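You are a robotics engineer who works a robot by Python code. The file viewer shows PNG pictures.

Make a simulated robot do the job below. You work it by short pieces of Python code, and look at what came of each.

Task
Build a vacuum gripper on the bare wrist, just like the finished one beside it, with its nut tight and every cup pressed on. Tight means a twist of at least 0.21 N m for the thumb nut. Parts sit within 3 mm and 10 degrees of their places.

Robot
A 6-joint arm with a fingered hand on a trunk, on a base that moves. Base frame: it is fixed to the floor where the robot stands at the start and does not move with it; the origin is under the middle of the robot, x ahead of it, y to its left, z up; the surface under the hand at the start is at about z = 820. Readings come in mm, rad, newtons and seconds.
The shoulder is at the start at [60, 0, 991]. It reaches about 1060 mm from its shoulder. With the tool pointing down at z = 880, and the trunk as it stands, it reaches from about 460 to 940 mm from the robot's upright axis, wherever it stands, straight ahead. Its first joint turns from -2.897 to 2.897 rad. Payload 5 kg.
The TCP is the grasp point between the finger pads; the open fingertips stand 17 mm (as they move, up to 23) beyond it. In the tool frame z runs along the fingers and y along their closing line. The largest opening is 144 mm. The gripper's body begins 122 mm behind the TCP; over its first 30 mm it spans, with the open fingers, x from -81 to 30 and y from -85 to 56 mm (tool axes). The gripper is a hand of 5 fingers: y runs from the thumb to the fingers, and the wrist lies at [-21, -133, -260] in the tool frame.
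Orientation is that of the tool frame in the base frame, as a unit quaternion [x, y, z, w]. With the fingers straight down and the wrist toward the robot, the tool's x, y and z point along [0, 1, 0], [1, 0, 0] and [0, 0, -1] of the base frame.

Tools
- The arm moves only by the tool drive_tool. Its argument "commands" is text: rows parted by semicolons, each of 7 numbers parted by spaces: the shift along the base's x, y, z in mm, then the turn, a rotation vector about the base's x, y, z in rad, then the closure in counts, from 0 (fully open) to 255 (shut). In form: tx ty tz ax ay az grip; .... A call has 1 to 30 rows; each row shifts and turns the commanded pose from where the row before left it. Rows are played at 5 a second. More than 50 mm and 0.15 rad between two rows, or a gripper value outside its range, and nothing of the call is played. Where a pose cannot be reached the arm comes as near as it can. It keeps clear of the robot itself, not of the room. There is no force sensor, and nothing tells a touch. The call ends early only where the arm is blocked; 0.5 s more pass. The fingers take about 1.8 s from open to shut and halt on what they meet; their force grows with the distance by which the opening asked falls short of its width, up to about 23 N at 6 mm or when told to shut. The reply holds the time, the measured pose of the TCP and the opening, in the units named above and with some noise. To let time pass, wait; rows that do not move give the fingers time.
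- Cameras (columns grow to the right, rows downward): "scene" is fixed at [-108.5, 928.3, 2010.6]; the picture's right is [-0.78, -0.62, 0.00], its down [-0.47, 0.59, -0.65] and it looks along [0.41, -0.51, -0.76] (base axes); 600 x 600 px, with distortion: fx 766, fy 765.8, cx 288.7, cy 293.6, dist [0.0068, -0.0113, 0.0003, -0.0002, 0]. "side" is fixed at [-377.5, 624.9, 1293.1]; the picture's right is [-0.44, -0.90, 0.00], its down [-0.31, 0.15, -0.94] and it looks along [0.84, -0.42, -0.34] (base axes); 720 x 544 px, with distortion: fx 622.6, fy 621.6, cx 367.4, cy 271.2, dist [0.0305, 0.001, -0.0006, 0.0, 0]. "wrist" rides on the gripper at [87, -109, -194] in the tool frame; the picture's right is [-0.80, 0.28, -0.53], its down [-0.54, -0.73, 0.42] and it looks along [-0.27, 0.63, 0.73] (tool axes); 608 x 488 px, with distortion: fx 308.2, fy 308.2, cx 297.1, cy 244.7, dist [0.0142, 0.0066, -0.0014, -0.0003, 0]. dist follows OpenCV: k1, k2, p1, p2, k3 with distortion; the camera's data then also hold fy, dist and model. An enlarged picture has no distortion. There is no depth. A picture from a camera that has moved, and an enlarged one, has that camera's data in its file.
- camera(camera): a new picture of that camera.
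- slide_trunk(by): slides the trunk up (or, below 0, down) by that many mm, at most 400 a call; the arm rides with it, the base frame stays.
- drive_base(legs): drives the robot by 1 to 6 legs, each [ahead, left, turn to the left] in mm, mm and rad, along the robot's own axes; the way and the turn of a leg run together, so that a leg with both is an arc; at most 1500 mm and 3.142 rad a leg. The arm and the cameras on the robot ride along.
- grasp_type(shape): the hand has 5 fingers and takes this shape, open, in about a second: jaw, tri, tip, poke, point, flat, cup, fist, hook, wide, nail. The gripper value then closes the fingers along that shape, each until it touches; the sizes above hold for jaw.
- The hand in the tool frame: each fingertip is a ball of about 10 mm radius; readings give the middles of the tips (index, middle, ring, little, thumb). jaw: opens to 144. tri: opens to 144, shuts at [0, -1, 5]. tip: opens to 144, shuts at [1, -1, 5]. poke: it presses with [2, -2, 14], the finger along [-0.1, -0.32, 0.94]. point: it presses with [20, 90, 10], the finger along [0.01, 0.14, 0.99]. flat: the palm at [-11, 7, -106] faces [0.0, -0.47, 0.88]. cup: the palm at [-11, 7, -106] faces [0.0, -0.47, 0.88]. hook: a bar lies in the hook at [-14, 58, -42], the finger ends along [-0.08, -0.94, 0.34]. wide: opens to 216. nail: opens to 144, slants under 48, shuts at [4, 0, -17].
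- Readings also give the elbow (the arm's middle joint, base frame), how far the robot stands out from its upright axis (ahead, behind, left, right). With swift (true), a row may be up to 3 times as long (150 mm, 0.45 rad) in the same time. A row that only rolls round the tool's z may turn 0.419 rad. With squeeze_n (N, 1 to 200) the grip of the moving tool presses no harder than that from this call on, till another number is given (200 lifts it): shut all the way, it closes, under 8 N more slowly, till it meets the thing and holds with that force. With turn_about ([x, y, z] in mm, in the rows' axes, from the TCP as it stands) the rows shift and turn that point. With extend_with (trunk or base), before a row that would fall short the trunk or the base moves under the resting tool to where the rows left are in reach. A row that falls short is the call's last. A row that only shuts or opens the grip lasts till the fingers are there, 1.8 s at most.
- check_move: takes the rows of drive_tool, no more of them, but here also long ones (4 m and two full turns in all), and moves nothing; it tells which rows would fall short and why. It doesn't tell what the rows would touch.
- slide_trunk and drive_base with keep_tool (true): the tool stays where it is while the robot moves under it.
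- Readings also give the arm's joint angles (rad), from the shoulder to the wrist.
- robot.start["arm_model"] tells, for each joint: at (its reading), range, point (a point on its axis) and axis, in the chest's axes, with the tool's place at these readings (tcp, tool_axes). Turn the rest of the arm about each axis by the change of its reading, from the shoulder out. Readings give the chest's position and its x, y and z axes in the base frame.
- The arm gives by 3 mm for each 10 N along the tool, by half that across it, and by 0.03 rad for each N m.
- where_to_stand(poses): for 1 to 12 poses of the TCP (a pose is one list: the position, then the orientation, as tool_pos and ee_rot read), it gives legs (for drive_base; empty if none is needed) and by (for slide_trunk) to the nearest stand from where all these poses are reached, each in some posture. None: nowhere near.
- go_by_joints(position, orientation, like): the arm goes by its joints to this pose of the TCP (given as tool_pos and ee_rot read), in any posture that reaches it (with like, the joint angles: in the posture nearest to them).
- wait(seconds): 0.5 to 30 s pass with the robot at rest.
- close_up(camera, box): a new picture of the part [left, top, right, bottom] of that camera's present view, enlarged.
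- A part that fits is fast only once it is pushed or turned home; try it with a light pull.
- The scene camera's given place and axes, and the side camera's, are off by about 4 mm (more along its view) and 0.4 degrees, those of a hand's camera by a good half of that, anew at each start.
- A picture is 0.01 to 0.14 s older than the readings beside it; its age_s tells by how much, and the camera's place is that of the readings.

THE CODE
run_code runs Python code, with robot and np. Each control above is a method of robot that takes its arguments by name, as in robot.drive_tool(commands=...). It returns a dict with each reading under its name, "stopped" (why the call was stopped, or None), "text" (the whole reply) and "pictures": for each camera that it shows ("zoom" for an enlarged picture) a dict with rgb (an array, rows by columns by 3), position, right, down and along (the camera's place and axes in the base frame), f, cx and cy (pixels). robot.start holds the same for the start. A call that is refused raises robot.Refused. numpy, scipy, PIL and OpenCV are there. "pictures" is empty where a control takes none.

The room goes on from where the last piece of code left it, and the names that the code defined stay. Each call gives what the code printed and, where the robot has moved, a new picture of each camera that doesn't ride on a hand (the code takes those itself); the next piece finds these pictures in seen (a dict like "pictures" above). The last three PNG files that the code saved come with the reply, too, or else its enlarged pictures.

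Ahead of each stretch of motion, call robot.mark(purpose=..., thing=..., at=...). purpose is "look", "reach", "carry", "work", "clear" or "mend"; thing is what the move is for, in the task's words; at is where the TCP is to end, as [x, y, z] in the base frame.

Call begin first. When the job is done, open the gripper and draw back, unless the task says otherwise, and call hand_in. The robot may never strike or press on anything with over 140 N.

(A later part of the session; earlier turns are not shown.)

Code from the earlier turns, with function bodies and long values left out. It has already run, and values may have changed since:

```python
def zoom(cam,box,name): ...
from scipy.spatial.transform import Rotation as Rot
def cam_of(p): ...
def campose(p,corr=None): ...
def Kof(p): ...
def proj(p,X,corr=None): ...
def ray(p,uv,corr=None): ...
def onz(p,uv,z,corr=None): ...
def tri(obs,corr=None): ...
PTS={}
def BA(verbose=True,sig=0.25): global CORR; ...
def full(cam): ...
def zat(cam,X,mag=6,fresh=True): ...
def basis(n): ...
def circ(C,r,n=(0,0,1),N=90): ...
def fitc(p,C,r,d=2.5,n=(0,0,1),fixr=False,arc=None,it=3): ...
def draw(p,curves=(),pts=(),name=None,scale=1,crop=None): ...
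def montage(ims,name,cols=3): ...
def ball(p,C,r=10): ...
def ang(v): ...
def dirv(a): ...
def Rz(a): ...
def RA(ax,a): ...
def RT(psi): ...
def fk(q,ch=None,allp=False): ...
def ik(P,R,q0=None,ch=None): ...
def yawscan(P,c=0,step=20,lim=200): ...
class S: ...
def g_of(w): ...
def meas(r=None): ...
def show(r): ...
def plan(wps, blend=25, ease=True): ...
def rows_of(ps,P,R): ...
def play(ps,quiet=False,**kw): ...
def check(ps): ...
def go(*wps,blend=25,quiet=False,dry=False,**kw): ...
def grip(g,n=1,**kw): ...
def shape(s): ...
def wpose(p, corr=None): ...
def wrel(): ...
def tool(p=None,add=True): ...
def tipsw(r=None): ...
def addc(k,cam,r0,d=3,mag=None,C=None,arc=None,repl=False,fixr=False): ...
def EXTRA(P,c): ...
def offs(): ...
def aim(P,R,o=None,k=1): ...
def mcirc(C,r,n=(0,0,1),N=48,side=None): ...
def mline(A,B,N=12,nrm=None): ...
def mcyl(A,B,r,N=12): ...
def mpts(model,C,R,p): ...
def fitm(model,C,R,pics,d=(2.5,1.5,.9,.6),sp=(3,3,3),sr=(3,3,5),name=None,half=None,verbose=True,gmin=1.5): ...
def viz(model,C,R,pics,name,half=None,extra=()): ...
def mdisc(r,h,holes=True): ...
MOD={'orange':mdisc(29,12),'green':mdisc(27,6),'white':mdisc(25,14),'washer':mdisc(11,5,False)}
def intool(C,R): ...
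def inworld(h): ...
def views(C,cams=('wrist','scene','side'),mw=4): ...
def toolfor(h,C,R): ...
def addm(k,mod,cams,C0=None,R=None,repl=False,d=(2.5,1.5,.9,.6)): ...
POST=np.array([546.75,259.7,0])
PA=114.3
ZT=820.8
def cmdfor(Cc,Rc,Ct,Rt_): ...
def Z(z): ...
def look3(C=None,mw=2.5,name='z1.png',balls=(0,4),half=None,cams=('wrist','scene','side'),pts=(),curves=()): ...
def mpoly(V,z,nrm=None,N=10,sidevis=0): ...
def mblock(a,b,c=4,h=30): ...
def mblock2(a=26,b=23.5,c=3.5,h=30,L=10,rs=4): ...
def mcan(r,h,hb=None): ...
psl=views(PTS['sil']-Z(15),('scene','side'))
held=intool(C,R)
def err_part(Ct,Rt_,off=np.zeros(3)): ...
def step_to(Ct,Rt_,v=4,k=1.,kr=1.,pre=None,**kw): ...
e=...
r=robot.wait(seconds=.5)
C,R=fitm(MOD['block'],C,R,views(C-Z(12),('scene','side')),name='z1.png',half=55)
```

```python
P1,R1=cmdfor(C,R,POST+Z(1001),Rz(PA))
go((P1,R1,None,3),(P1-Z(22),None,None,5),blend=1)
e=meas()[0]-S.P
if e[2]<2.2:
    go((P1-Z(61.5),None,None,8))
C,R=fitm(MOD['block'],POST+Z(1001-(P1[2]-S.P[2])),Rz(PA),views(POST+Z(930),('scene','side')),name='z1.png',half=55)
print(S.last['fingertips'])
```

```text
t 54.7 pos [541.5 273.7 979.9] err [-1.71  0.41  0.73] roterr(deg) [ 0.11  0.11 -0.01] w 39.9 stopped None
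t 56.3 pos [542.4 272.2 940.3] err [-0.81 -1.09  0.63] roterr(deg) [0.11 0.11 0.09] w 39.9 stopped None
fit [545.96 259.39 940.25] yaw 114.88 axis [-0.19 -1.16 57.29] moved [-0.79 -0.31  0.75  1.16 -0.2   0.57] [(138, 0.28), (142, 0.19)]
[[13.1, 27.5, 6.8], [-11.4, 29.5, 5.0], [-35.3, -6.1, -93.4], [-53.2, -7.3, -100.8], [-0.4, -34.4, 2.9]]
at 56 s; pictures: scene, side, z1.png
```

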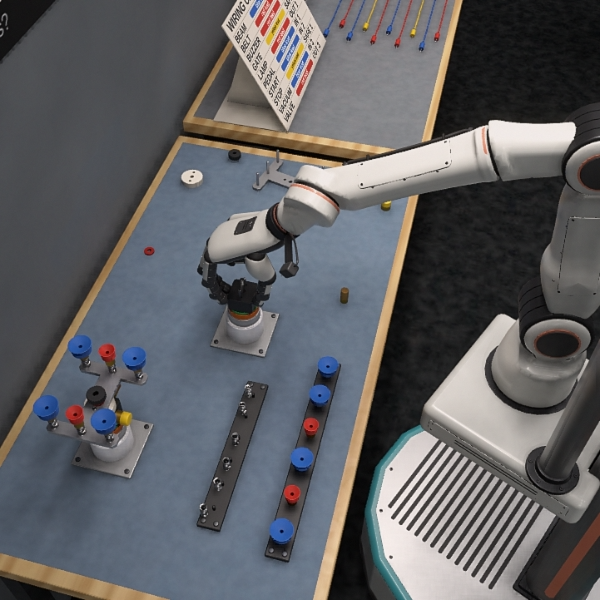

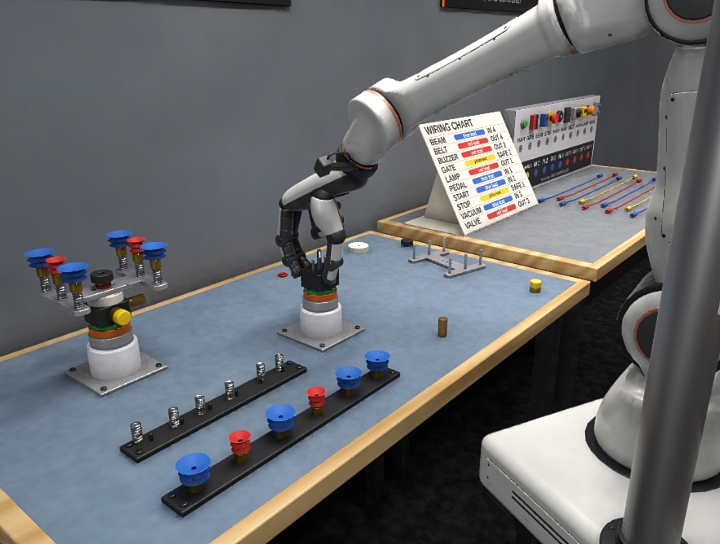

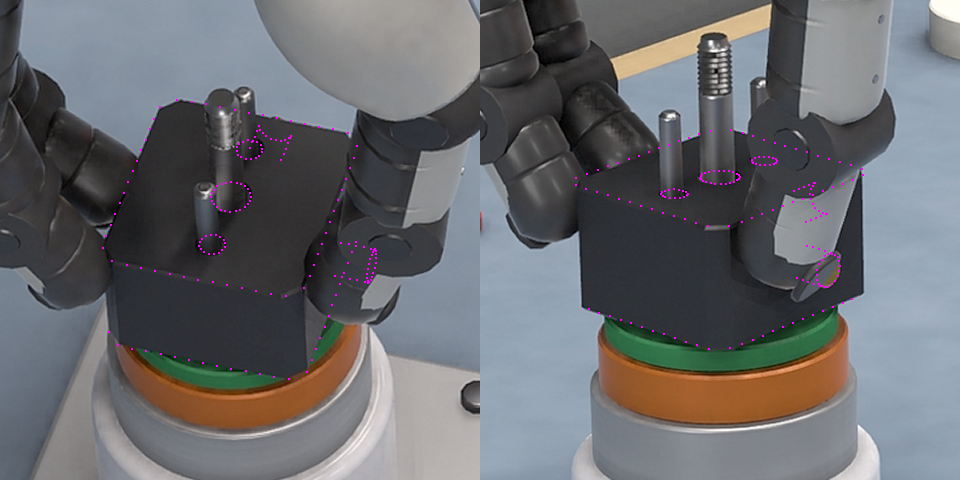

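```python
play([(S.P-Z(1.5),S.R,255)]+[(S.P-Z(1.5),S.R,g_of(74))]*2)
robot.mark(purpose='clear',thing='black block',at=[530,235,1015])
go((S.P+Z(55),None,None,22),([528,235,1018],None,None,30),blend=25)
def RTb(psi,b): return RT(psi)@RA([0,1,0],b)
qn=np.array(S.last['joint angles'])
for nm,P,psis,b in [('sil pick',[442,76,842],range(-90,91,15),-45),('yel pick',[531.6,-204,838],range(-120,61,15),-45),('sil put',[565,218,925],[24],45),('yel put',[508,242,925],[-66],45),('yel put',[508,242,925],[-66],30),('yel put',[508,242,925],[-66],55)]:
    for ps_ in psis:
        q,e=ik(np.array(P,float),RTb(ps_,b),qn);print(nm,ps_,b,q,round(e,1))
```

```text
t 58.0 pos [542.5 271.2 937.7] err [-0.71 -2.09 -0.47] roterr(deg) [0.11 0.11 0.15] w 73.5 stopped None
t 60.0 pos [ 529.1  233.8 1014.6] err [ 1.1 -1.2 -3.4] roterr(deg) [0.01 0.17 0.15] w 73.6 stopped None
sil pick -90 -45 [-0.37  0.62  0.    1.59 -1.23  2.31  0.89] 0.0
sil pick -75 -45 [-0.45  0.57  0.    1.68 -1.27  2.16  0.88] 0.0
sil pick -60 -45 [-0.54  0.5   0.    1.79 -1.3   2.    0.88] 0.0
sil pick -45 -45 [-0.62  0.41  0.    1.93 -1.33  1.82  0.9 ] 0.0
sil pick -30 -45 [-0.69  0.31  0.    2.08 -1.38  1.64  0.92] 0.0
sil pick -15 -45 [-0.75  0.2   0.    2.24 -1.45  1.47  0.95] 0.0
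sil pick 0 -45 [-0.78  0.08  0.    2.4  -1.55  1.28  0.99] 0.0
sil pick 15 -45 [-0.78 -0.07  0.    2.56 -1.68  1.09  1.02] 0.0
sil pick 30 -45 [-0.72 -0.12  0.    2.57 -1.66  0.91  0.86] 29.4
sil pick 45 -45 [-0.58 -0.21  0.    2.57 -1.48  0.6   0.55] 54.3
sil pick 60 -45 [-0.28 -0.3   0.    2.57 -0.07  0.21 -1.04] 67.5
sil pick 75 -45 [ 0.08 -0.26  0.    2.57  1.    0.69 -2.81] 61.9
sil pick 90 -45 [ 0.13 -0.26  0.    2.57  0.9   0.86 -3.  ] 49.3
yel pick -120 -45 [ 0.25  0.96  0.    1.01 -1.65  2.71  0.4 ] 0.0
yel pick -105 -45 [ 0.17  0.87  0.    1.17 -1.51  2.38  0.55] 0.0
yel pick -90 -45 [ 0.11  0.77  0.    1.35 -1.44  2.1   0.64] 0.0
yel pick -75 -45 [ 0.05  0.65  0.    1.55 -1.43  1.84  0.71] 0.0
yel pick -60 -45 [ 0.01  0.53  0.    1.75 -1.45  1.6   0.77] 0.0
yel pick -45 -45 [-0.02  0.41  0.    1.94 -1.51  1.36  0.84] 0.0
yel pick -30 -45 [-0.02  0.29  0.    2.13 -1.62  1.13  0.91] 0.0
yel pick -15 -45 [ 0.01  0.17  0.    2.29 -1.8   0.9   1.01] 0.0
yel pick 0 -45 [ 0.1   0.06  0.    2.43 -2.09  0.65  1.19] 0.0
yel pick 15 -45 [ 0.24 -0.02  0.    2.52 -2.67  0.44  1.6 ] 0.0
yel pick 30 -45 [ 0.43 -0.04  0.    2.55 -0.36 -0.42 -0.59] 0.0
yel pick 45 -45 [ 0.6  -0.    0.    2.51 -1.02 -0.65 -0.13] 0.0
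yel pick 60 -45 [ 0.74  0.08  0.    2.41 -1.34 -0.92  0.04] 0.0
sil put 24 45 [ 0.04  0.24  0.    2.02  0.96  1.11 -1.32] 0.0
yel put -66 45 [-0.93 -0.03  0.    2.35 -1.56  1.19  2.85] 0.0
yel put -66 30 [-0.87  0.    0.    2.18 -1.3   1.26  2.38] 0.0
yel put -66 55 [-0.96 -0.03  0.    2.4  -1.67  1.23  3.  ] 17.0
at 60 s; pictures: scene, side
```

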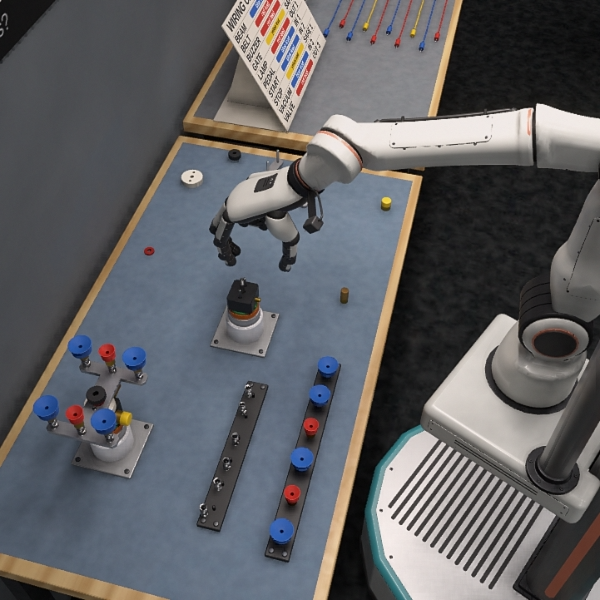

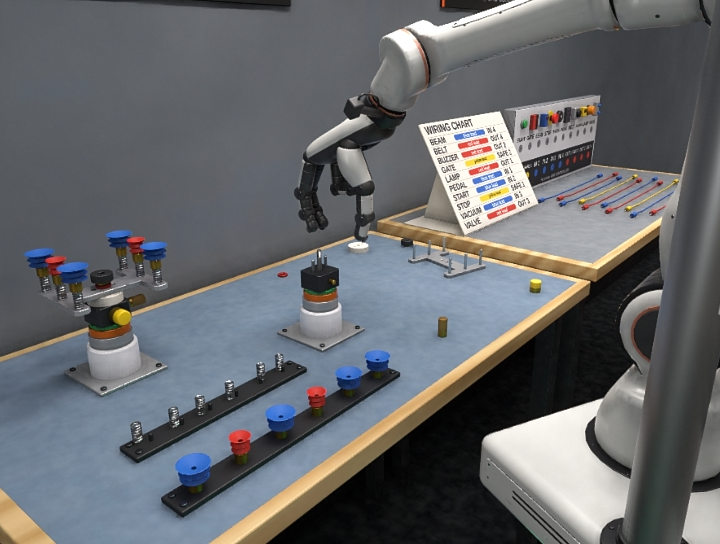

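```python
MOD['sil']=mcan(8,34);MOD['yel']=mcan(11,24)
Cs,Rs=fitm(MOD['sil'],[442,76,ZT+34],np.eye(3),psl,sr=(.01,.01,.01),sp=(4,4,.3))
CB,RB=fitm(MOD['block'],POST+Z(938.3),Rz(PA),views(POST+Z(930),('scene','side')),sr=(.3,.3,3))
PIN=np.array([.6,-.5,5.5])
Rp=RTb(-5,-40);tg=np.r_[Cs[:2],ZT+21]-Rp@PIN
robot.mark(purpose='reach',thing='brass silencer',at=list(tg))
shape('tip')
go((tg+[25,35,120],RTb(2,-28),g_of(42),40),(tg+Z(30),Rp,None,25),blend=45)
print(S.last['fingertips'])
```

```text
fit [441.75  76.34 854.47] yaw 0.00 axis [-0.   0.  57.3] moved [-0.25  0.34 -0.33 -0.   -0.    0.  ] [(55, 0.06), (56, 0.11)]
fit [546.61 259.5  938.1 ] yaw 113.77 axis [-0.1   0.06 57.3 ] moved [-0.14 -0.2  -0.2  -0.06 -0.1  -0.53] [(162, 0.13), (163, 0.17)]
t 60.9 pos [ 529.   233.8 1014.9] err [ 1.  -1.2 -3.1] roterr(deg) [ 0.11  0.11 -0.01] w 135.2 stopped None
[[-0.6, 81.1, 3.7], [-11.8, -5.3, -63.7], [-35.2, -10.3, -79.5], [-51.3, -11.9, -88.1], [0.3, -81.7, 2.8]]
t 64.2 pos [443.3  80.1 877.1] err [0.78 0.74 0.7 ] roterr(deg) [ 0.02 -0.11  0.21] w 41.3 stopped None
[[1.1, 27.3, 4.9], [-12.2, -5.7, -67.6], [-35.2, -10.3, -79.5], [-51.3, -11.9, -88.1], [1.0, -28.9, 2.6]]
at 64 s; pictures: scene, side, 359_zoom.png, 360_zoom.png
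```

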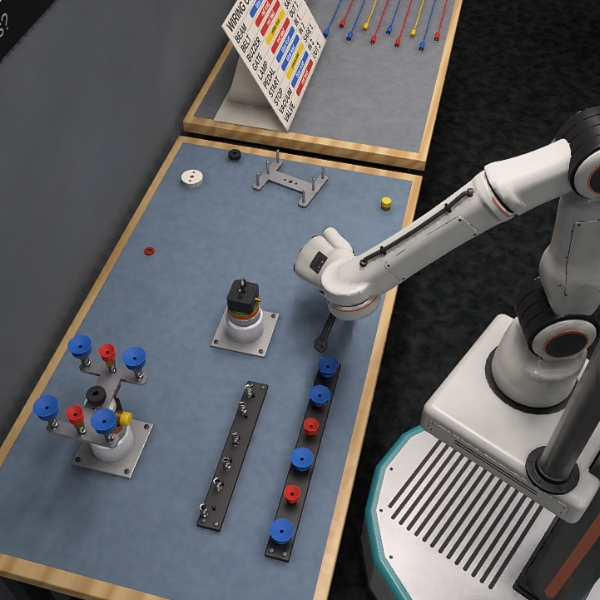

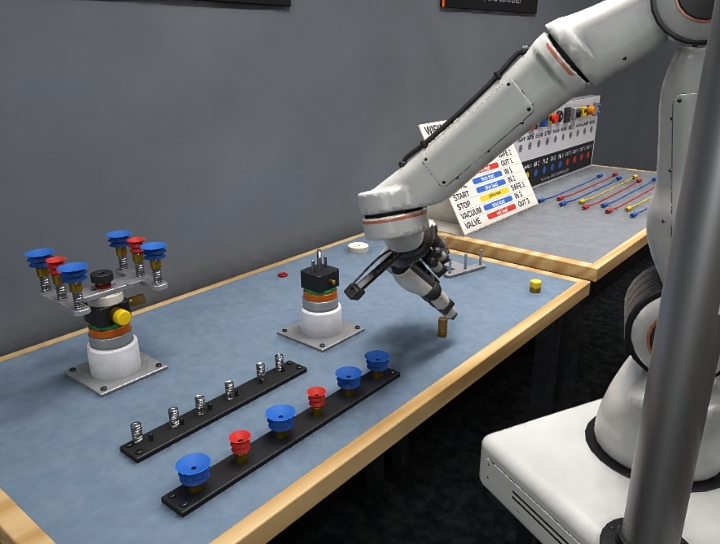

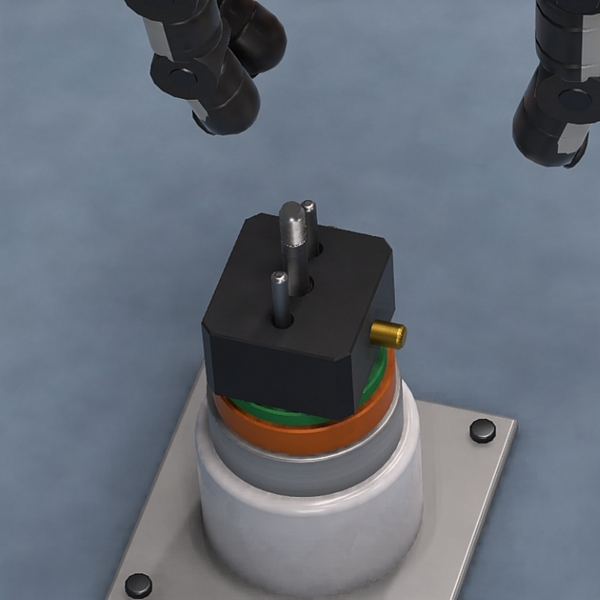

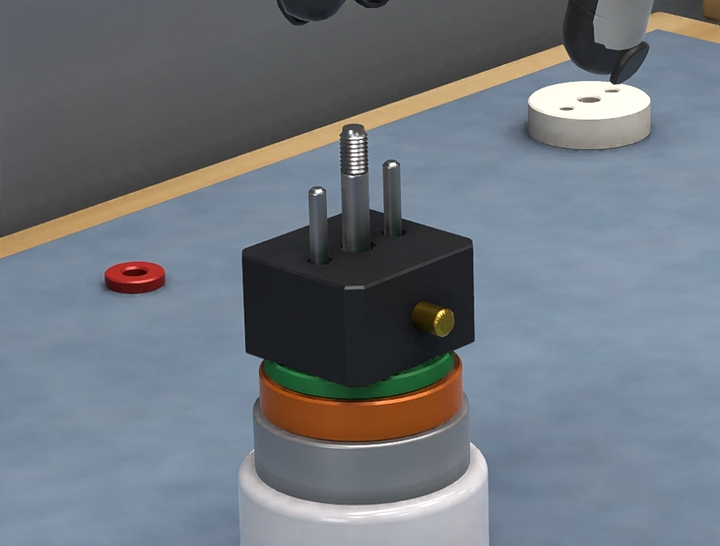

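```python
print(offs())
pw=zat('wrist',Cs-Z(15),4)
Cw,_=fitm(MOD['sil'],Cs,np.eye(3),[pw],sr=(.01,.01,.01),sp=(2,2,2))
look3(Cs+Z(5),pts=[Cs])
```

```text
(array([ 0.34, -0.85,  1.93]), array([-0., -0.,  0.]))
fit [440.11  75.37 855.89] yaw -0.00 axis [ 0.   0.  57.3] moved [-1.64 -0.98  1.41 -0.    0.   -0.  ] [(55, 0.05)]
at 64 s; pictures: z1.png
```

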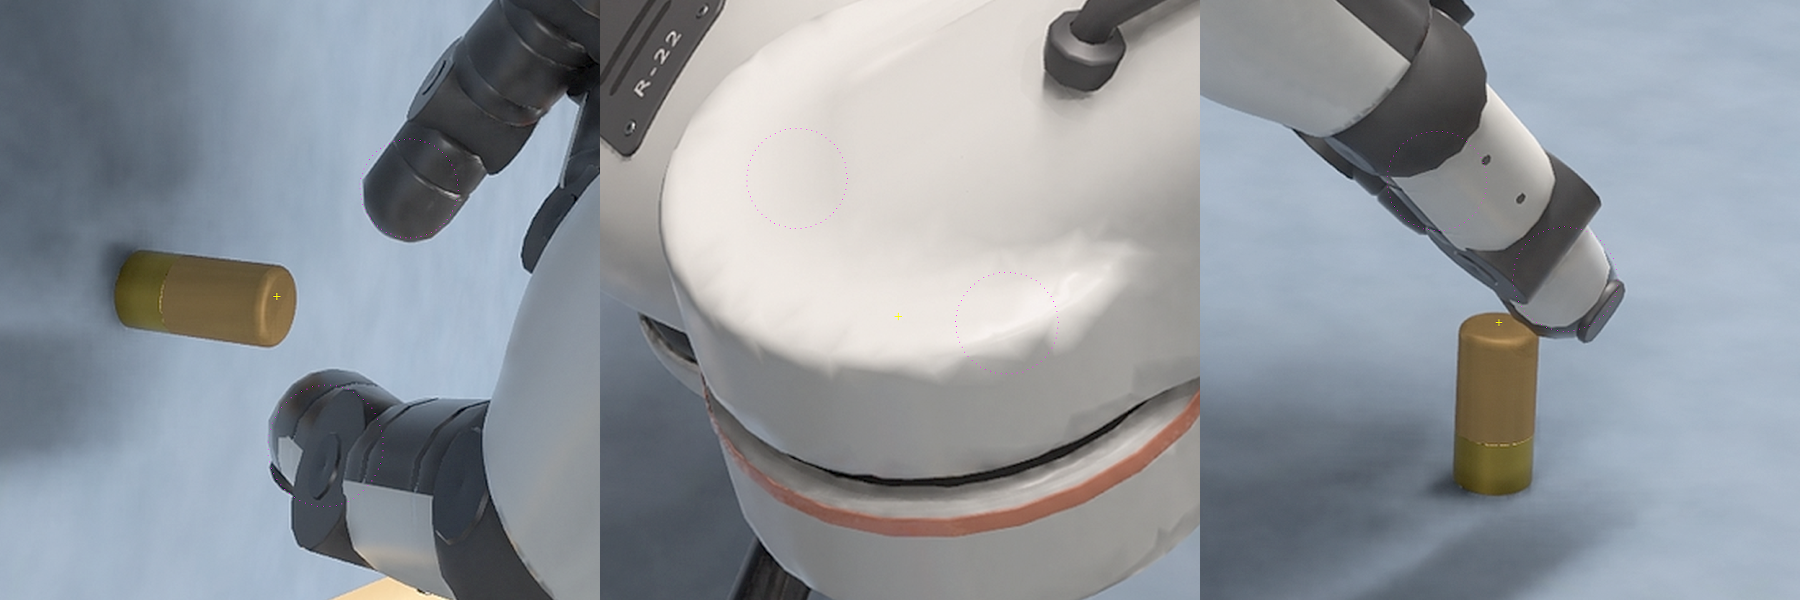

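```python
P=tg-np.array([1.2,.4,.5])
go((P+Z(14),None,g_of(30),12),(P,None,None,8),blend=5)
grip(255,3,squeeze_n=16);print(S.last['fingertips'])
```

```text
t 65.7 pos [442.4  77.9 847.1] err [ 1.08 -1.06  1.2 ] roterr(deg) [ 0.02 -0.11  0.21] w 29.1 stopped None
t 67.6 pos [442.1  78.2 847.4] err [ 0.78 -0.76  1.5 ] roterr(deg) [ 0.02 -0.11  0.21] w 11.7 stopped None
[[1.0, 13.7, 5.7], [-12.4, -4.4, -79.1], [-35.3, -9.2, -90.5], [-51.6, -9.3, -97.4], [0.2, -15.6, 4.6]]
at 68 s; pictures: scene, side
```

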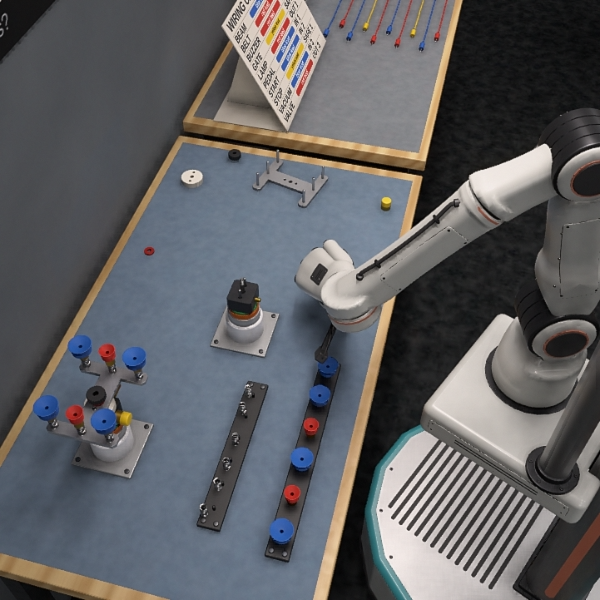

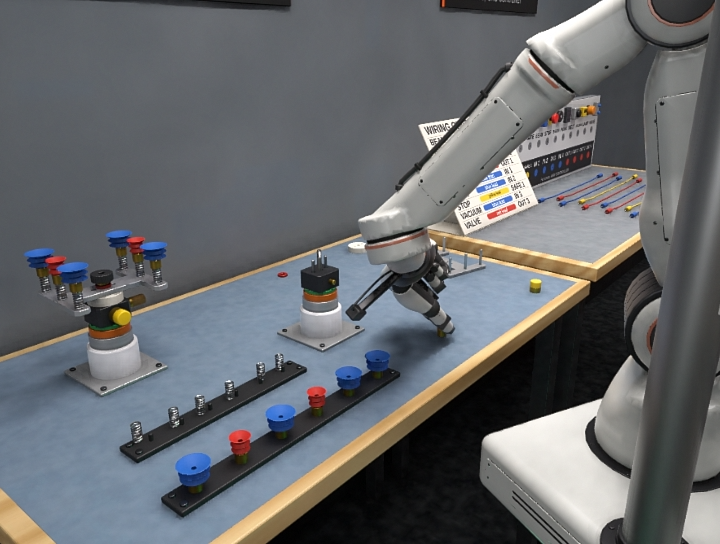

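```python
print(offs())
pics=views(Cs-Z(15),('wrist','side'),5)
for p in pics: fitm(MOD['sil'],Cs,np.eye(3),[p],sr=(3,3,.01),sp=(2,2,2))
look3(Cs-Z(13),half=40,cams=('wrist','side'),mw=4)
```

```text
(array([ 0.53, -0.22, -0.65]), array([-0., -0.,  0.]))
fit [443.13  78.19 855.28] yaw -0.03 axis [ 3.9   0.99 57.16] moved [ 1.38  1.84  0.8  -0.99  3.9   0.  ] [(52, 0.1)]
fit [443.01  77.51 855.4 ] yaw -0.01 axis [ 0.67  0.88 57.29] moved [ 1.26  1.16  0.93 -0.88  0.67  0.  ] [(40, 0.12)]
at 68 s; pictures: z1.png
```

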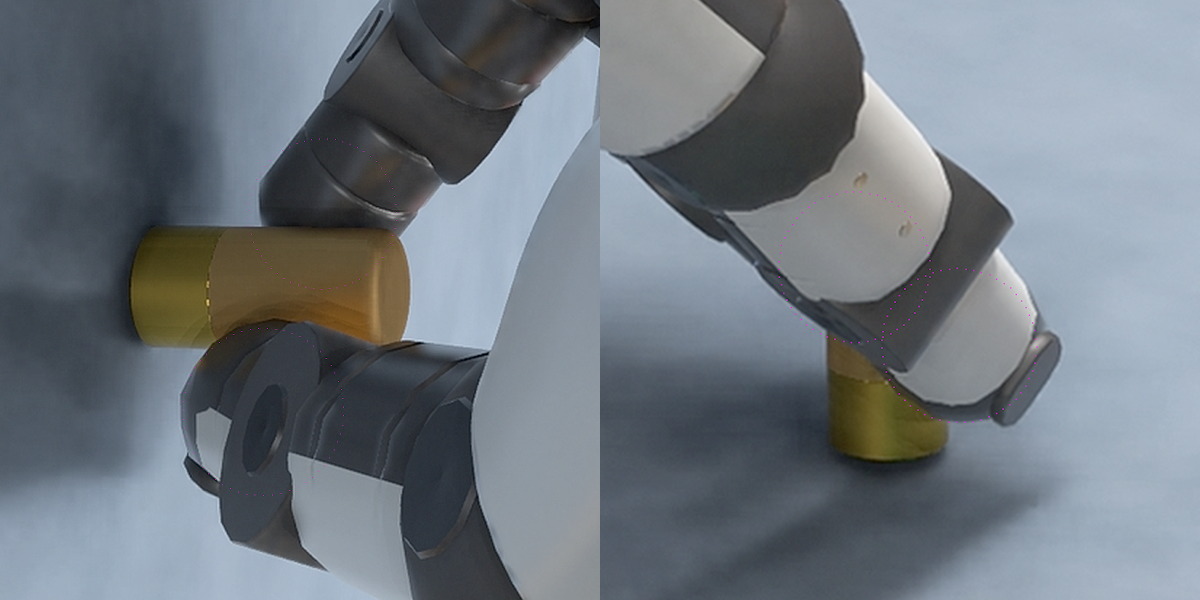

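```python
C,R=fitm(MOD['sil'],Cs+[1,1,0],RA([0,1,0],3),pics,sr=(3,3,.01),sp=(2,2,2))
held=intool(C,R);print(held[0],held[1][:,2])
def align_axis(h,Rguess,axis):
    a=Rguess@h[1][:,2];c=np.cross(a,axis);return Rot.from_rotvec(c/np.linalg.norm(c)*np.arctan2(np.linalg.norm(c),a@axis)).as_matrix()@Rguess
uS=-RB[:,0]*[1,1,0];uS/=np.linalg.norm(uS);uY=RB[:,1]*[1,1,0];uY/=np.linalg.norm(uY)
SC=CB-Z(15)
Rt=align_axis(held,RTb(24,50),uS)
P=SC+uS*(26+10+9+34)-Rt@held[0];print(P,Rt)
robot.mark(purpose='carry',thing='brass silencer',at=list(SC+uS*46))
Rm=lambda A,B,u:Rot.from_rotvec(Rot.from_matrix(B@A.T).as_rotvec()*u).as_matrix()@A
go((S.P+Z(14),None,None,8),(S.P+[10,5,70],Rm(S.R,Rt,.2),None,25),(P+uS*30+Z(8),Rm(S.R,Rt,.95),None,35),(P,Rt,None,12),blend=25)
print(S.last['fingertips'],S.last['joint angles'])
```

```text
fit [443.35  78.19 855.34] yaw -0.06 axis [ 4.5   0.89 57.12] moved [ 0.6   0.84  0.87 -0.89  1.51  0.  ] [(51, 0.09), (40, 0.36)]
[-6.82  1.55 -7.46] [-0.62  0.08 -0.78]
[573.65 196.2  923.76] [[-0.21  0.94 -0.26]
 [ 0.59  0.33  0.74]
 [ 0.78 -0.   -0.63]]
t 71.5 pos [573.5 195.9 922.1] err [-0.15 -0.3  -1.66] roterr(deg) [-0.01  0.09 -0.21] w 11.5 stopped None
[[1.0, 13.7, 5.7], [-11.6, -2.8, -84.1], [-35.6, -6.5, -92.6], [-53.9, -8.7, -101.0], [0.2, -15.6, 4.6]] [0.115, 0.278, 0.0, 2.046, 1.037, 1.175, -1.372]
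at 71 s; pictures: scene, side
```

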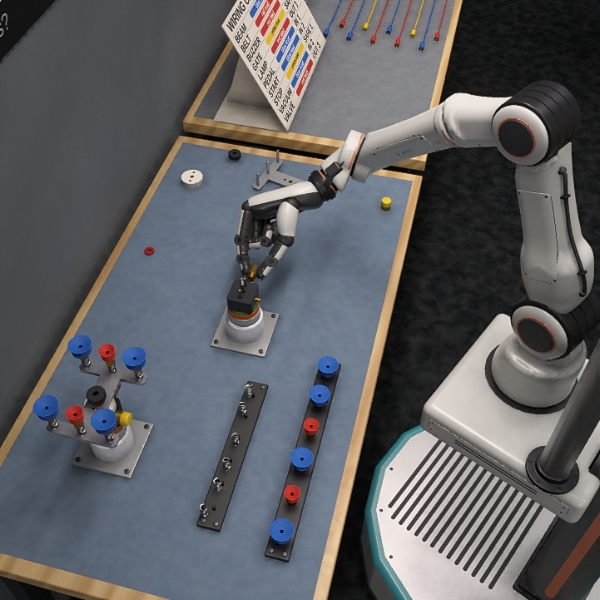

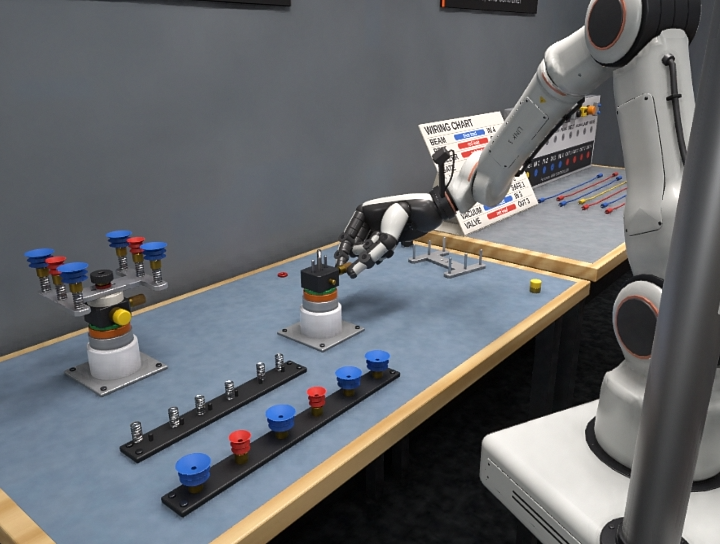

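```python
WD={}
_campose=campose
def wkey(p): return tuple(np.round(p['position'],1))+tuple(np.round(p['along'],3))
def campose(p,corr=None):
    R,t=_campose(p,corr)
    if corr is None and wkey(p) in WD: t=t+WD[wkey(p)]
    return R,t
def register(models,mag=4,sp=1.5,verbose=True,name=None):
    # shift of the wrist camera that makes fixed things fit
    p0=full('wrist');WD.pop(wkey(p0),None);A=np.eye(3)/sp**2;b=np.zeros(3);ims=[]
    for mod,C,R,w in models:
        uv=proj(p0,C)[0]
        if not(15<uv[0]<593 and 15<uv[1]<473): continue
        p=zat('wrist',C,mag,fresh=False);C2,_=fitm(mod,C,R,[p],sp=(3,3,3),sr=(.01,.01,.01),verbose=False,d=(3.5,2.5,1.5,.9,.6))
        d=C-campose(p)[1];d/=np.linalg.norm(d);M=(np.eye(3)-np.outer(d,d))/w**2
        A+=M;b+=M@(C-C2);ims+=viz(mod,C2,R,[p],None)
        if verbose:print('  ref shift',(np.eye(3)-np.outer(d,d))@(C2-C))
    WD[wkey(p0)]=np.linalg.solve(A,b)
    if verbose:print('wrist shift',WD[wkey(p0)])
    if name: montage([i.resize((320,320)) for i in ims],name,4)
_tool=tool
def tool(p=None,add=True):
    p=p or full('wrist');P,R=_tool(p,add=False);return P+WD.get(wkey(p),0),R
BOLTS=lambda *ks:[(MOD['bolt'],PTS[k],np.eye(3),.5) for k in ks]
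PTS['b4']=PTS['b1']+PTS['b3']-PTS['b2']
register([(MOD['block'],CB,RB,.2)]+BOLTS('b2','b3'),name='z2.png')
C,R=inworld(held);print(C,R[:,2],offs());pics=views(C-uS*20)
C,R=fitm(MOD['sil'],C,R,pics,sr=(5,5,5),sp=(2,2,2))
viz(MOD['sil'],C,R,pics,'z1.png',50,extra=[(MOD['block'],CB,RB)]);
```

```text
ref shift [-0.25 -0.14 -0.22]
  ref shift [-0.39  0.02  0.04]
  ref shift [-0.56 -0.19 -0.13]
wrist shift [0.31 0.16 0.15]
[578.72 184.88 923.74] [ 0.4  -0.92 -0.  ] (array([ 0.33, -2.3 ,  0.66]), array([ 0.  ,  0.  , -0.01]))
fit [578.52 186.11 923.52] yaw 22.59 axis [ 21.81 -52.93   2.42] moved [-0.21  1.23 -0.21 -2.44 -0.87 -1.04] [(50, 0.19), (49, 0.12), (50, 0.18)]
at 71 s; pictures: z2.png, z1.png
```

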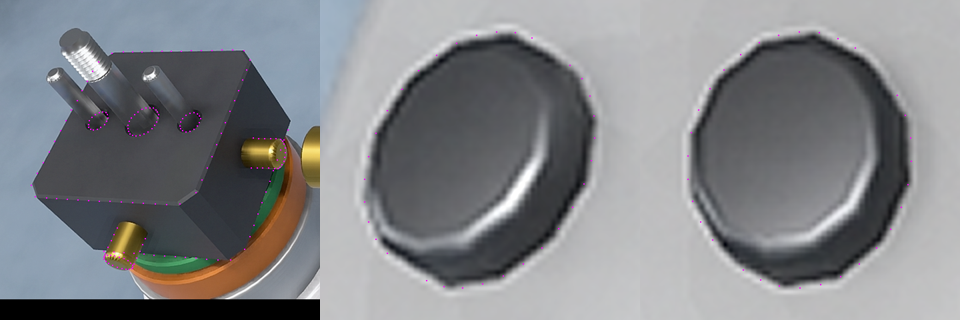

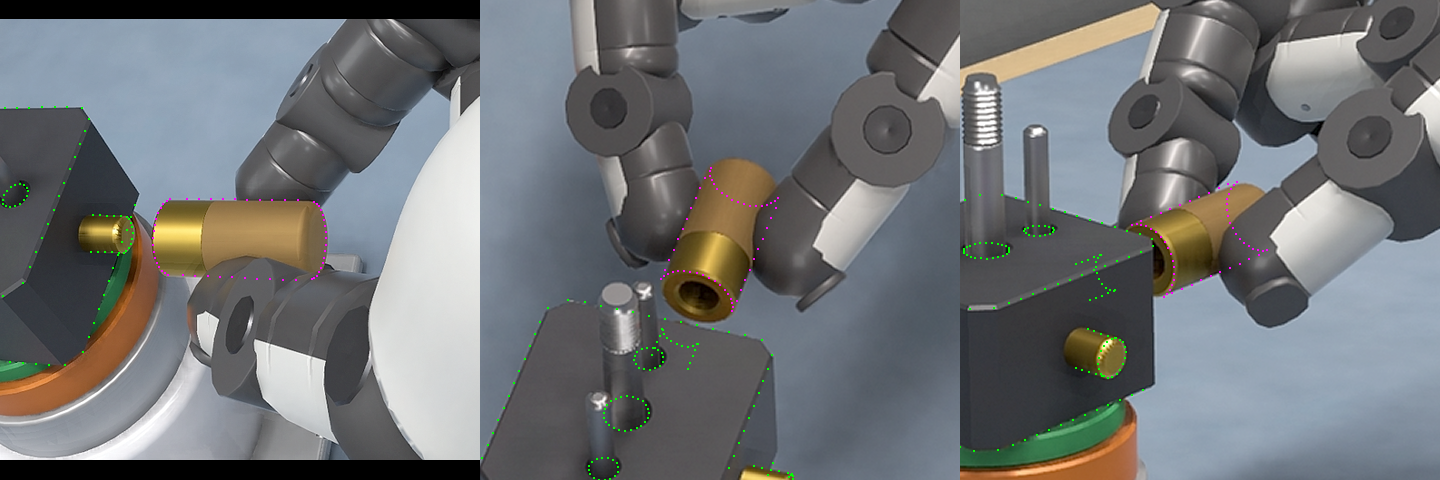

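```python
def face(m,n):
    m=dict(m);m['N']=np.tile(np.array(n,float),(len(m['P']),1));m['side']=1;return m
def mcan2(r,h,hb,ri=4.4):
    return [mcirc([0,0,-1.2],r-.3,N=36,side=1),face(mcirc([0,0,-1.2],r-.3,N=36),(0,0,1)),mcirc([0,0,-h+.3],r,N=36,side=1),mcyl([0,0,-2],[0,0,-h+1],r,12),
            mcirc([0,0,-h+hb],r,N=36,side=1),face(mcirc([0,0,-h+.2],r-.1,N=36),(0,0,-1)),face(mcirc([0,0,-h+.5],ri,N=24),(0,0,-1))]
MOD['sil']=mcan2(8,34,10);MOD['yel']=mcan2(11,24,11.5)
C,R=fitm(MOD['sil'],C,R,pics,sr=(5,5,5),sp=(2,2,2),d=(1.5,1,.6))
viz(MOD['sil'],C,R,pics,'z1.png',32,extra=[(MOD['block'],CB,RB)])
def rel(C,R,u,h):
    m=C-R[:,2]*h-SC;s=np.cross([0,0,1],u)
    print('mouth: along %.2f side %.2f up %.2f | axis side %.2f up %.2f deg'%(m@u,m@s,m[2],np.degrees(R[:,2]@s),np.degrees(R[2,2])));return m
rel(C,R,uS,34)
MC=(PTS['mb1']+PTS['mb3'])/2;MC=PTS['mb2']+(PTS['b1']+PTS['b3'])/2-PTS['b2'];MC[2]=923.1
def frame_z(u):
    a,b,n=basis(u);return np.c_[a,b,n]
ims=[]
for k,u,d0 in(('sil',dirv(294.3),60),('yel',dirv(204.3),48)):
    pm=views(MC+u*(d0-10),('scene','side'))
    Cm,Rm_=fitm(MOD[k],MC+u*d0,frame_z(u),pm if k=='yel' else pm[1:],sr=(.01,.01,.01),sp=(2,2,.3));print(k,(Cm-MC)@u,(Cm-MC)@np.cross([0,0,1],u))
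    ims+=viz(MOD[k],Cm,Rm_,pm,None,32)
montage(ims,'z2.png',4)
```

```text
fit [578.92 186.37 922.81] yaw 23.44 axis [ 22.79 -52.57   0.71] moved [ 0.4   0.26 -0.71 -0.21  4.91  0.92] [(100, 0.17), (134, 0.22), (114, 0.23)]
mouth: along 45.95 side 0.30 up -0.72 | axis side -0.33 up 0.71 deg
fit [585.48 539.51 923.13] yaw 114.36 axis [ 23.58 -52.22   0.  ] moved [ 0.41 -0.41  0.03 -0.   -0.    0.  ] [(93, 0.13)]
sil 60.547255457395615 0.20681955363961674
fit [516.18 574.8  923.39] yaw -155.00 axis [-52.22 -23.58   0.  ] moved [-0.45 -0.06  0.29 -0.    0.   -0.  ] [(102, 0.17), (109, 0.1)]
yel 48.43654305762145 -0.13165958607997605
at 71 s; pictures: z1.png, z2.png
```

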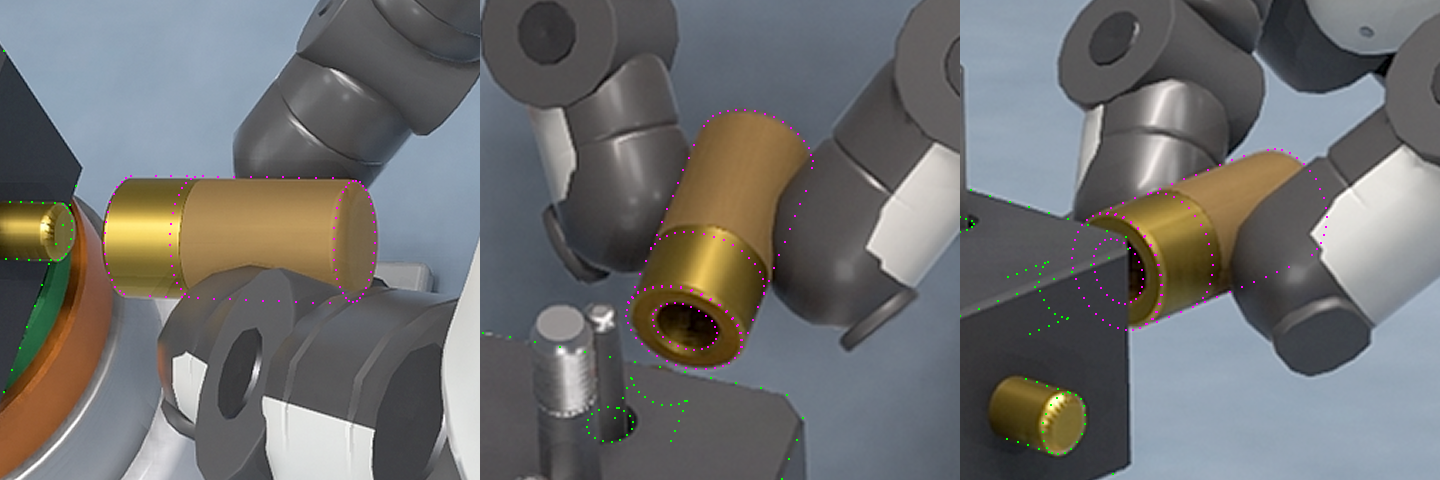

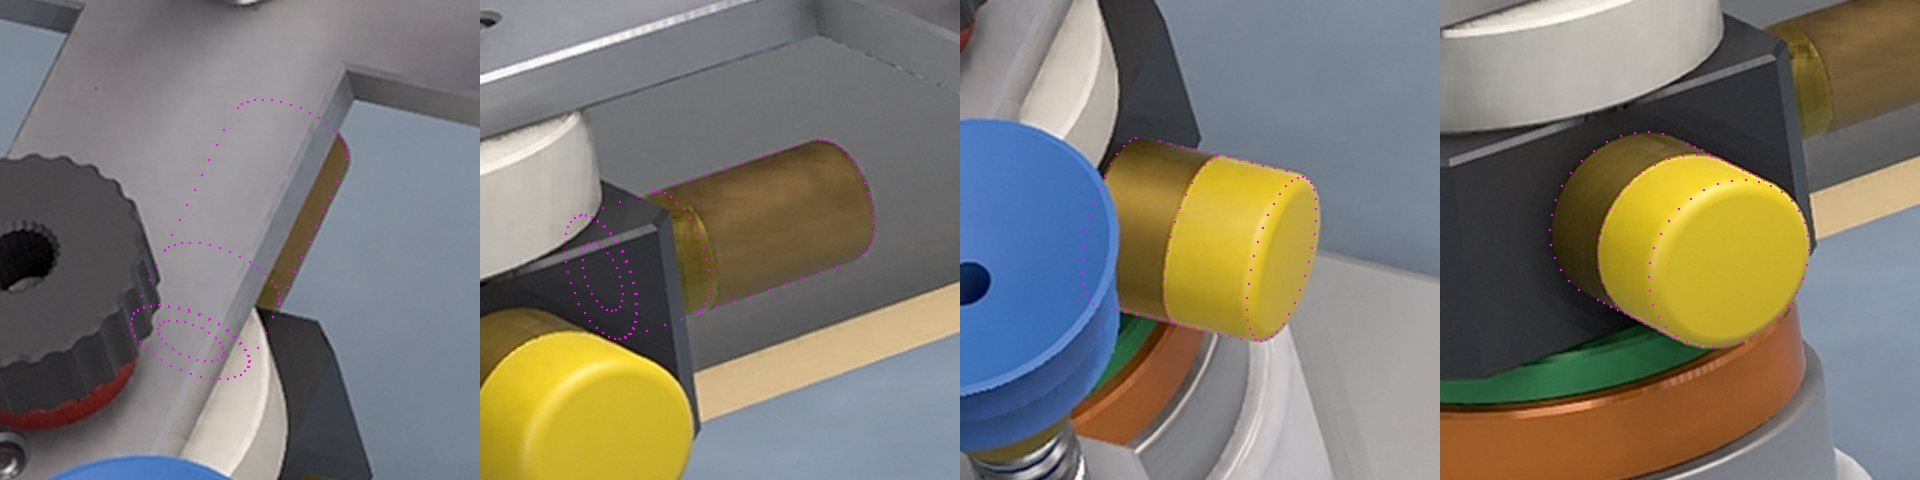

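```python
def side_goal(C,R,u,h,along,kr=1.):
    a=R[:,2];c=np.cross(a,u);D=Rot.from_rotvec(kr*c).as_matrix()
    m=C-a*h;P=SC+u*along+D@(S.P-m);return P,D@S.R,(SC+u*along+D@(C-m),D@R)
robot.mark(purpose='work',thing='brass silencer',at=list(SC+uS*46))
P1,R1,(C,R)=side_goal(C,R,uS,34,37)
go((P1,R1,None,3))
def meas_side(k,u,h,C,R,cams=('wrist','scene','side'),name='z1.png'):
    register([(MOD['block'],CB,RB,.2)]+BOLTS('b2','b3'),verbose=False)
    pics=views(C-u*h*.6,cams,5)
    C,R=fitm(MOD[k],C,R,pics,sr=(5,5,5),sp=(3,3,3),d=(3,2,1.5,1,.6))
    viz(MOD[k],C,R,pics,name,32,extra=[(MOD['block'],CB,RB)]);rel(C,R,u,h);return C,R
C,R=meas_side('sil',uS,34,C,R)
```

```text
t 72.5 pos [571.  204.7 922.9] err [ 1.1   0.39 -1.29] roterr(deg) [-0.02  0.17 -0.34] w 11.5 stopped None
fit [576.43 194.7  923.14] yaw 25.51 axis [ 24.67 -51.7   -1.14] moved [1.21 0.18 0.03 1.   0.55 1.75] [(99, 0.16), (110, 0.16), (74, 0.16)]
mouth: along 37.35 side 0.14 up 0.71 | axis side 1.75 up -1.14 deg
at 73 s; pictures: scene, side, z1.png
```

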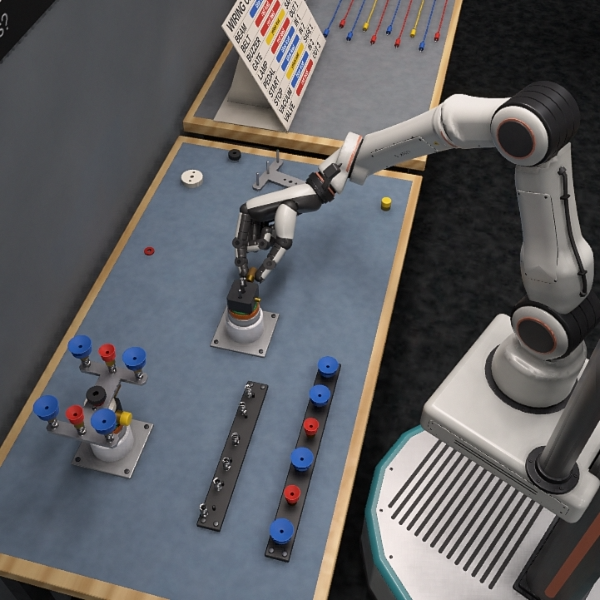

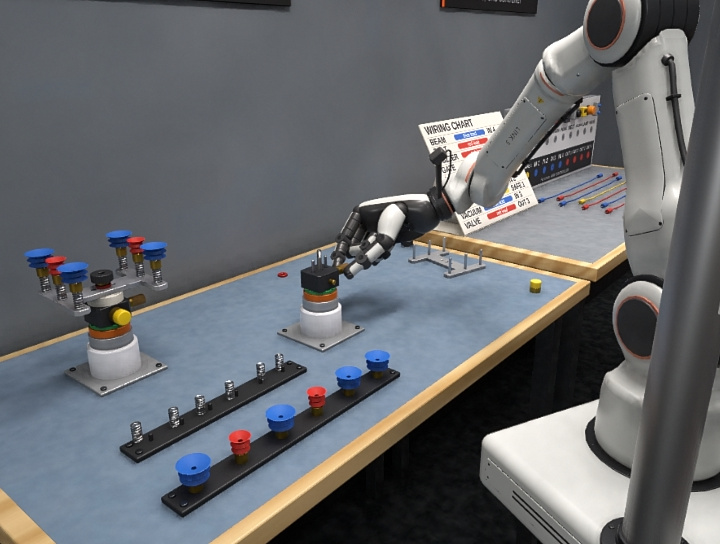

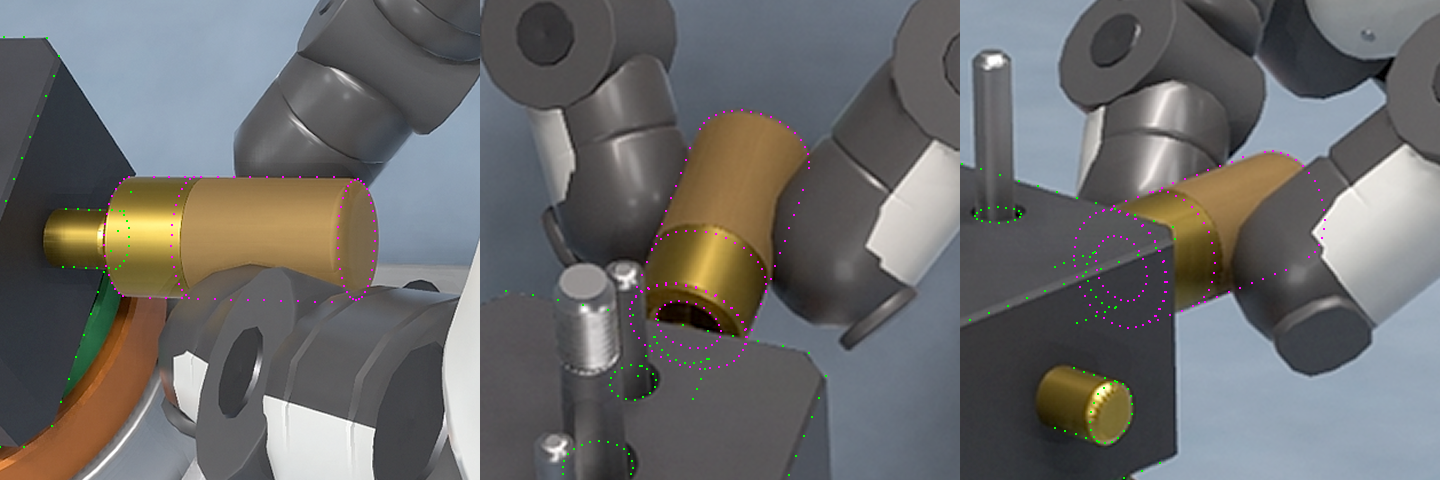

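```python
P1,R1,(C1,R1p)=side_goal(C,R,uS,34,25,kr=.5)
go((P1+uS*11,R1,None,2),(P1,None,None,2),blend=1)
print('push-back',(meas()[0]-S.P)@uS)
C,R=meas_side('sil',uS,34,C1+uS*2,R1p)
```

```text
t 74.2 pos [566.4 212.2 922.8] err [ 1.93 -3.24 -0.91] roterr(deg) [-0.01  0.19  0.03] w 9.6 stopped None
push-back 3.7421378941482675
fit [571.06 203.21 923.86] yaw 25.27 axis [ 24.45 -51.81   1.23] moved [-0.6  -0.68  1.09 -1.53 -0.98  0.62] [(91, 0.18), (77, 0.29), (59, 0.19)]
mouth: along 27.39 side -1.19 up 0.02 | axis side 1.50 up 1.23 deg
at 74 s; pictures: scene, side, z1.png
```

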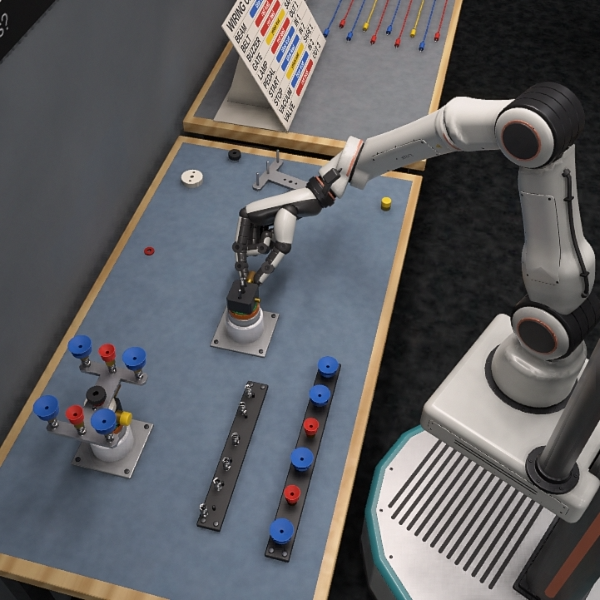

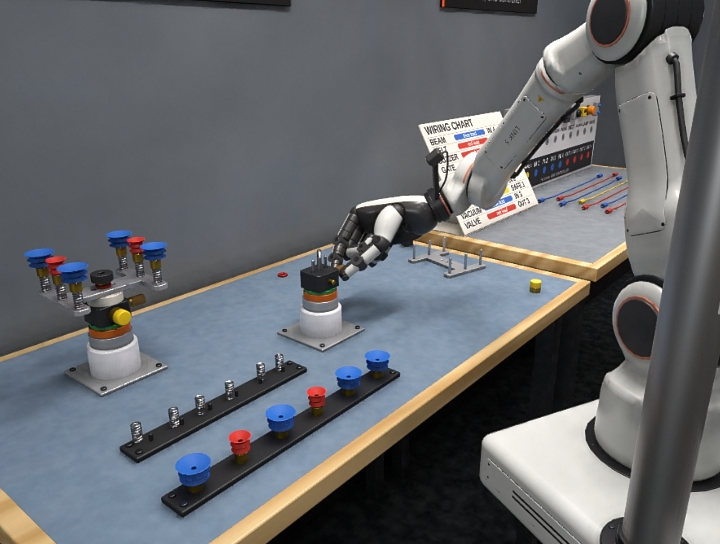

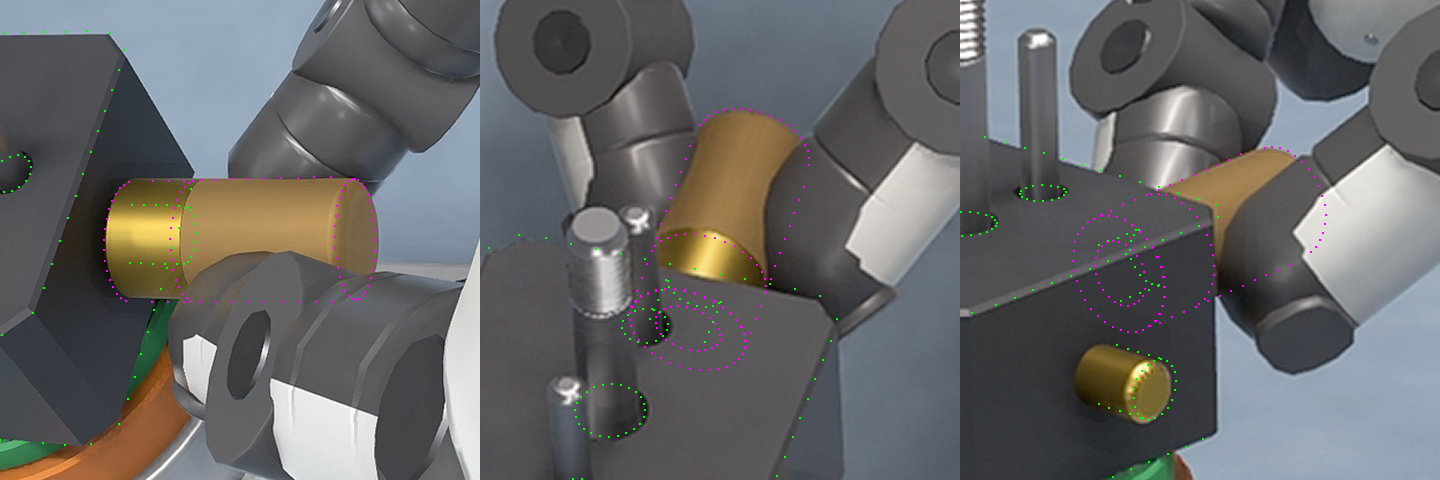

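```python
def gap(k,u,h,C,R,name='z1.png',cams=('wrist','scene','side')):
    global CB2,RB2
    CB2,RB2=fitm(MOD['block'],CB,RB,views(POST+Z(930),('scene','side')),sr=(1,1,3),d=(2,1.2,.8,.6))
    register([(MOD['block'],CB2,RB2,.2)]+BOLTS('b2','b3'),verbose=False)
    pics=views(C-u*h*.6,cams,6)
    C,R=fitm(MOD[k],C,R,pics,sr=(3,3,3),sp=(3,3,3),d=(2,1.5,1,.6))
    m=(C-R[:,2]*h-CB2)@RB2;print('mouth in block frame',m,'axis',np.degrees(R[:,2]@RB2))
    viz(MOD[k],C,R,pics,name,26,extra=[(MOD['block'],CB2,RB2)]);return C,R
C,R=gap('sil',uS,34,C,R);print(S.last['fingertips'],offs())
```

```text
fit [546.44 260.05 938.02] yaw 113.08 axis [-0.27  0.1  57.3 ] moved [-0.16  0.55 -0.08 -0.03 -0.17 -0.68] [(162, 0.12), (164, 0.17)]
fit [571.26 203.42 923.66] yaw 26.15 axis [ 25.25 -51.44  -0.01] moved [ 0.2   0.21 -0.2   1.14  0.52  0.89] [(92, 0.24), (74, 0.32), (57, 0.2)]
mouth in block frame [-27.83   1.24 -14.45] axis [-57.21  -3.06  -0.22]
[[1.7, 12.0, 5.2], [-11.6, -2.8, -84.1], [-35.8, -5.3, -92.7], [-51.8, -9.3, -100.2], [-0.3, -12.1, 3.6]] (array([ 1.13, -4.3 ,  0.44]), array([-0.,  0.,  0.]))
at 74 s; pictures: z1.png
```

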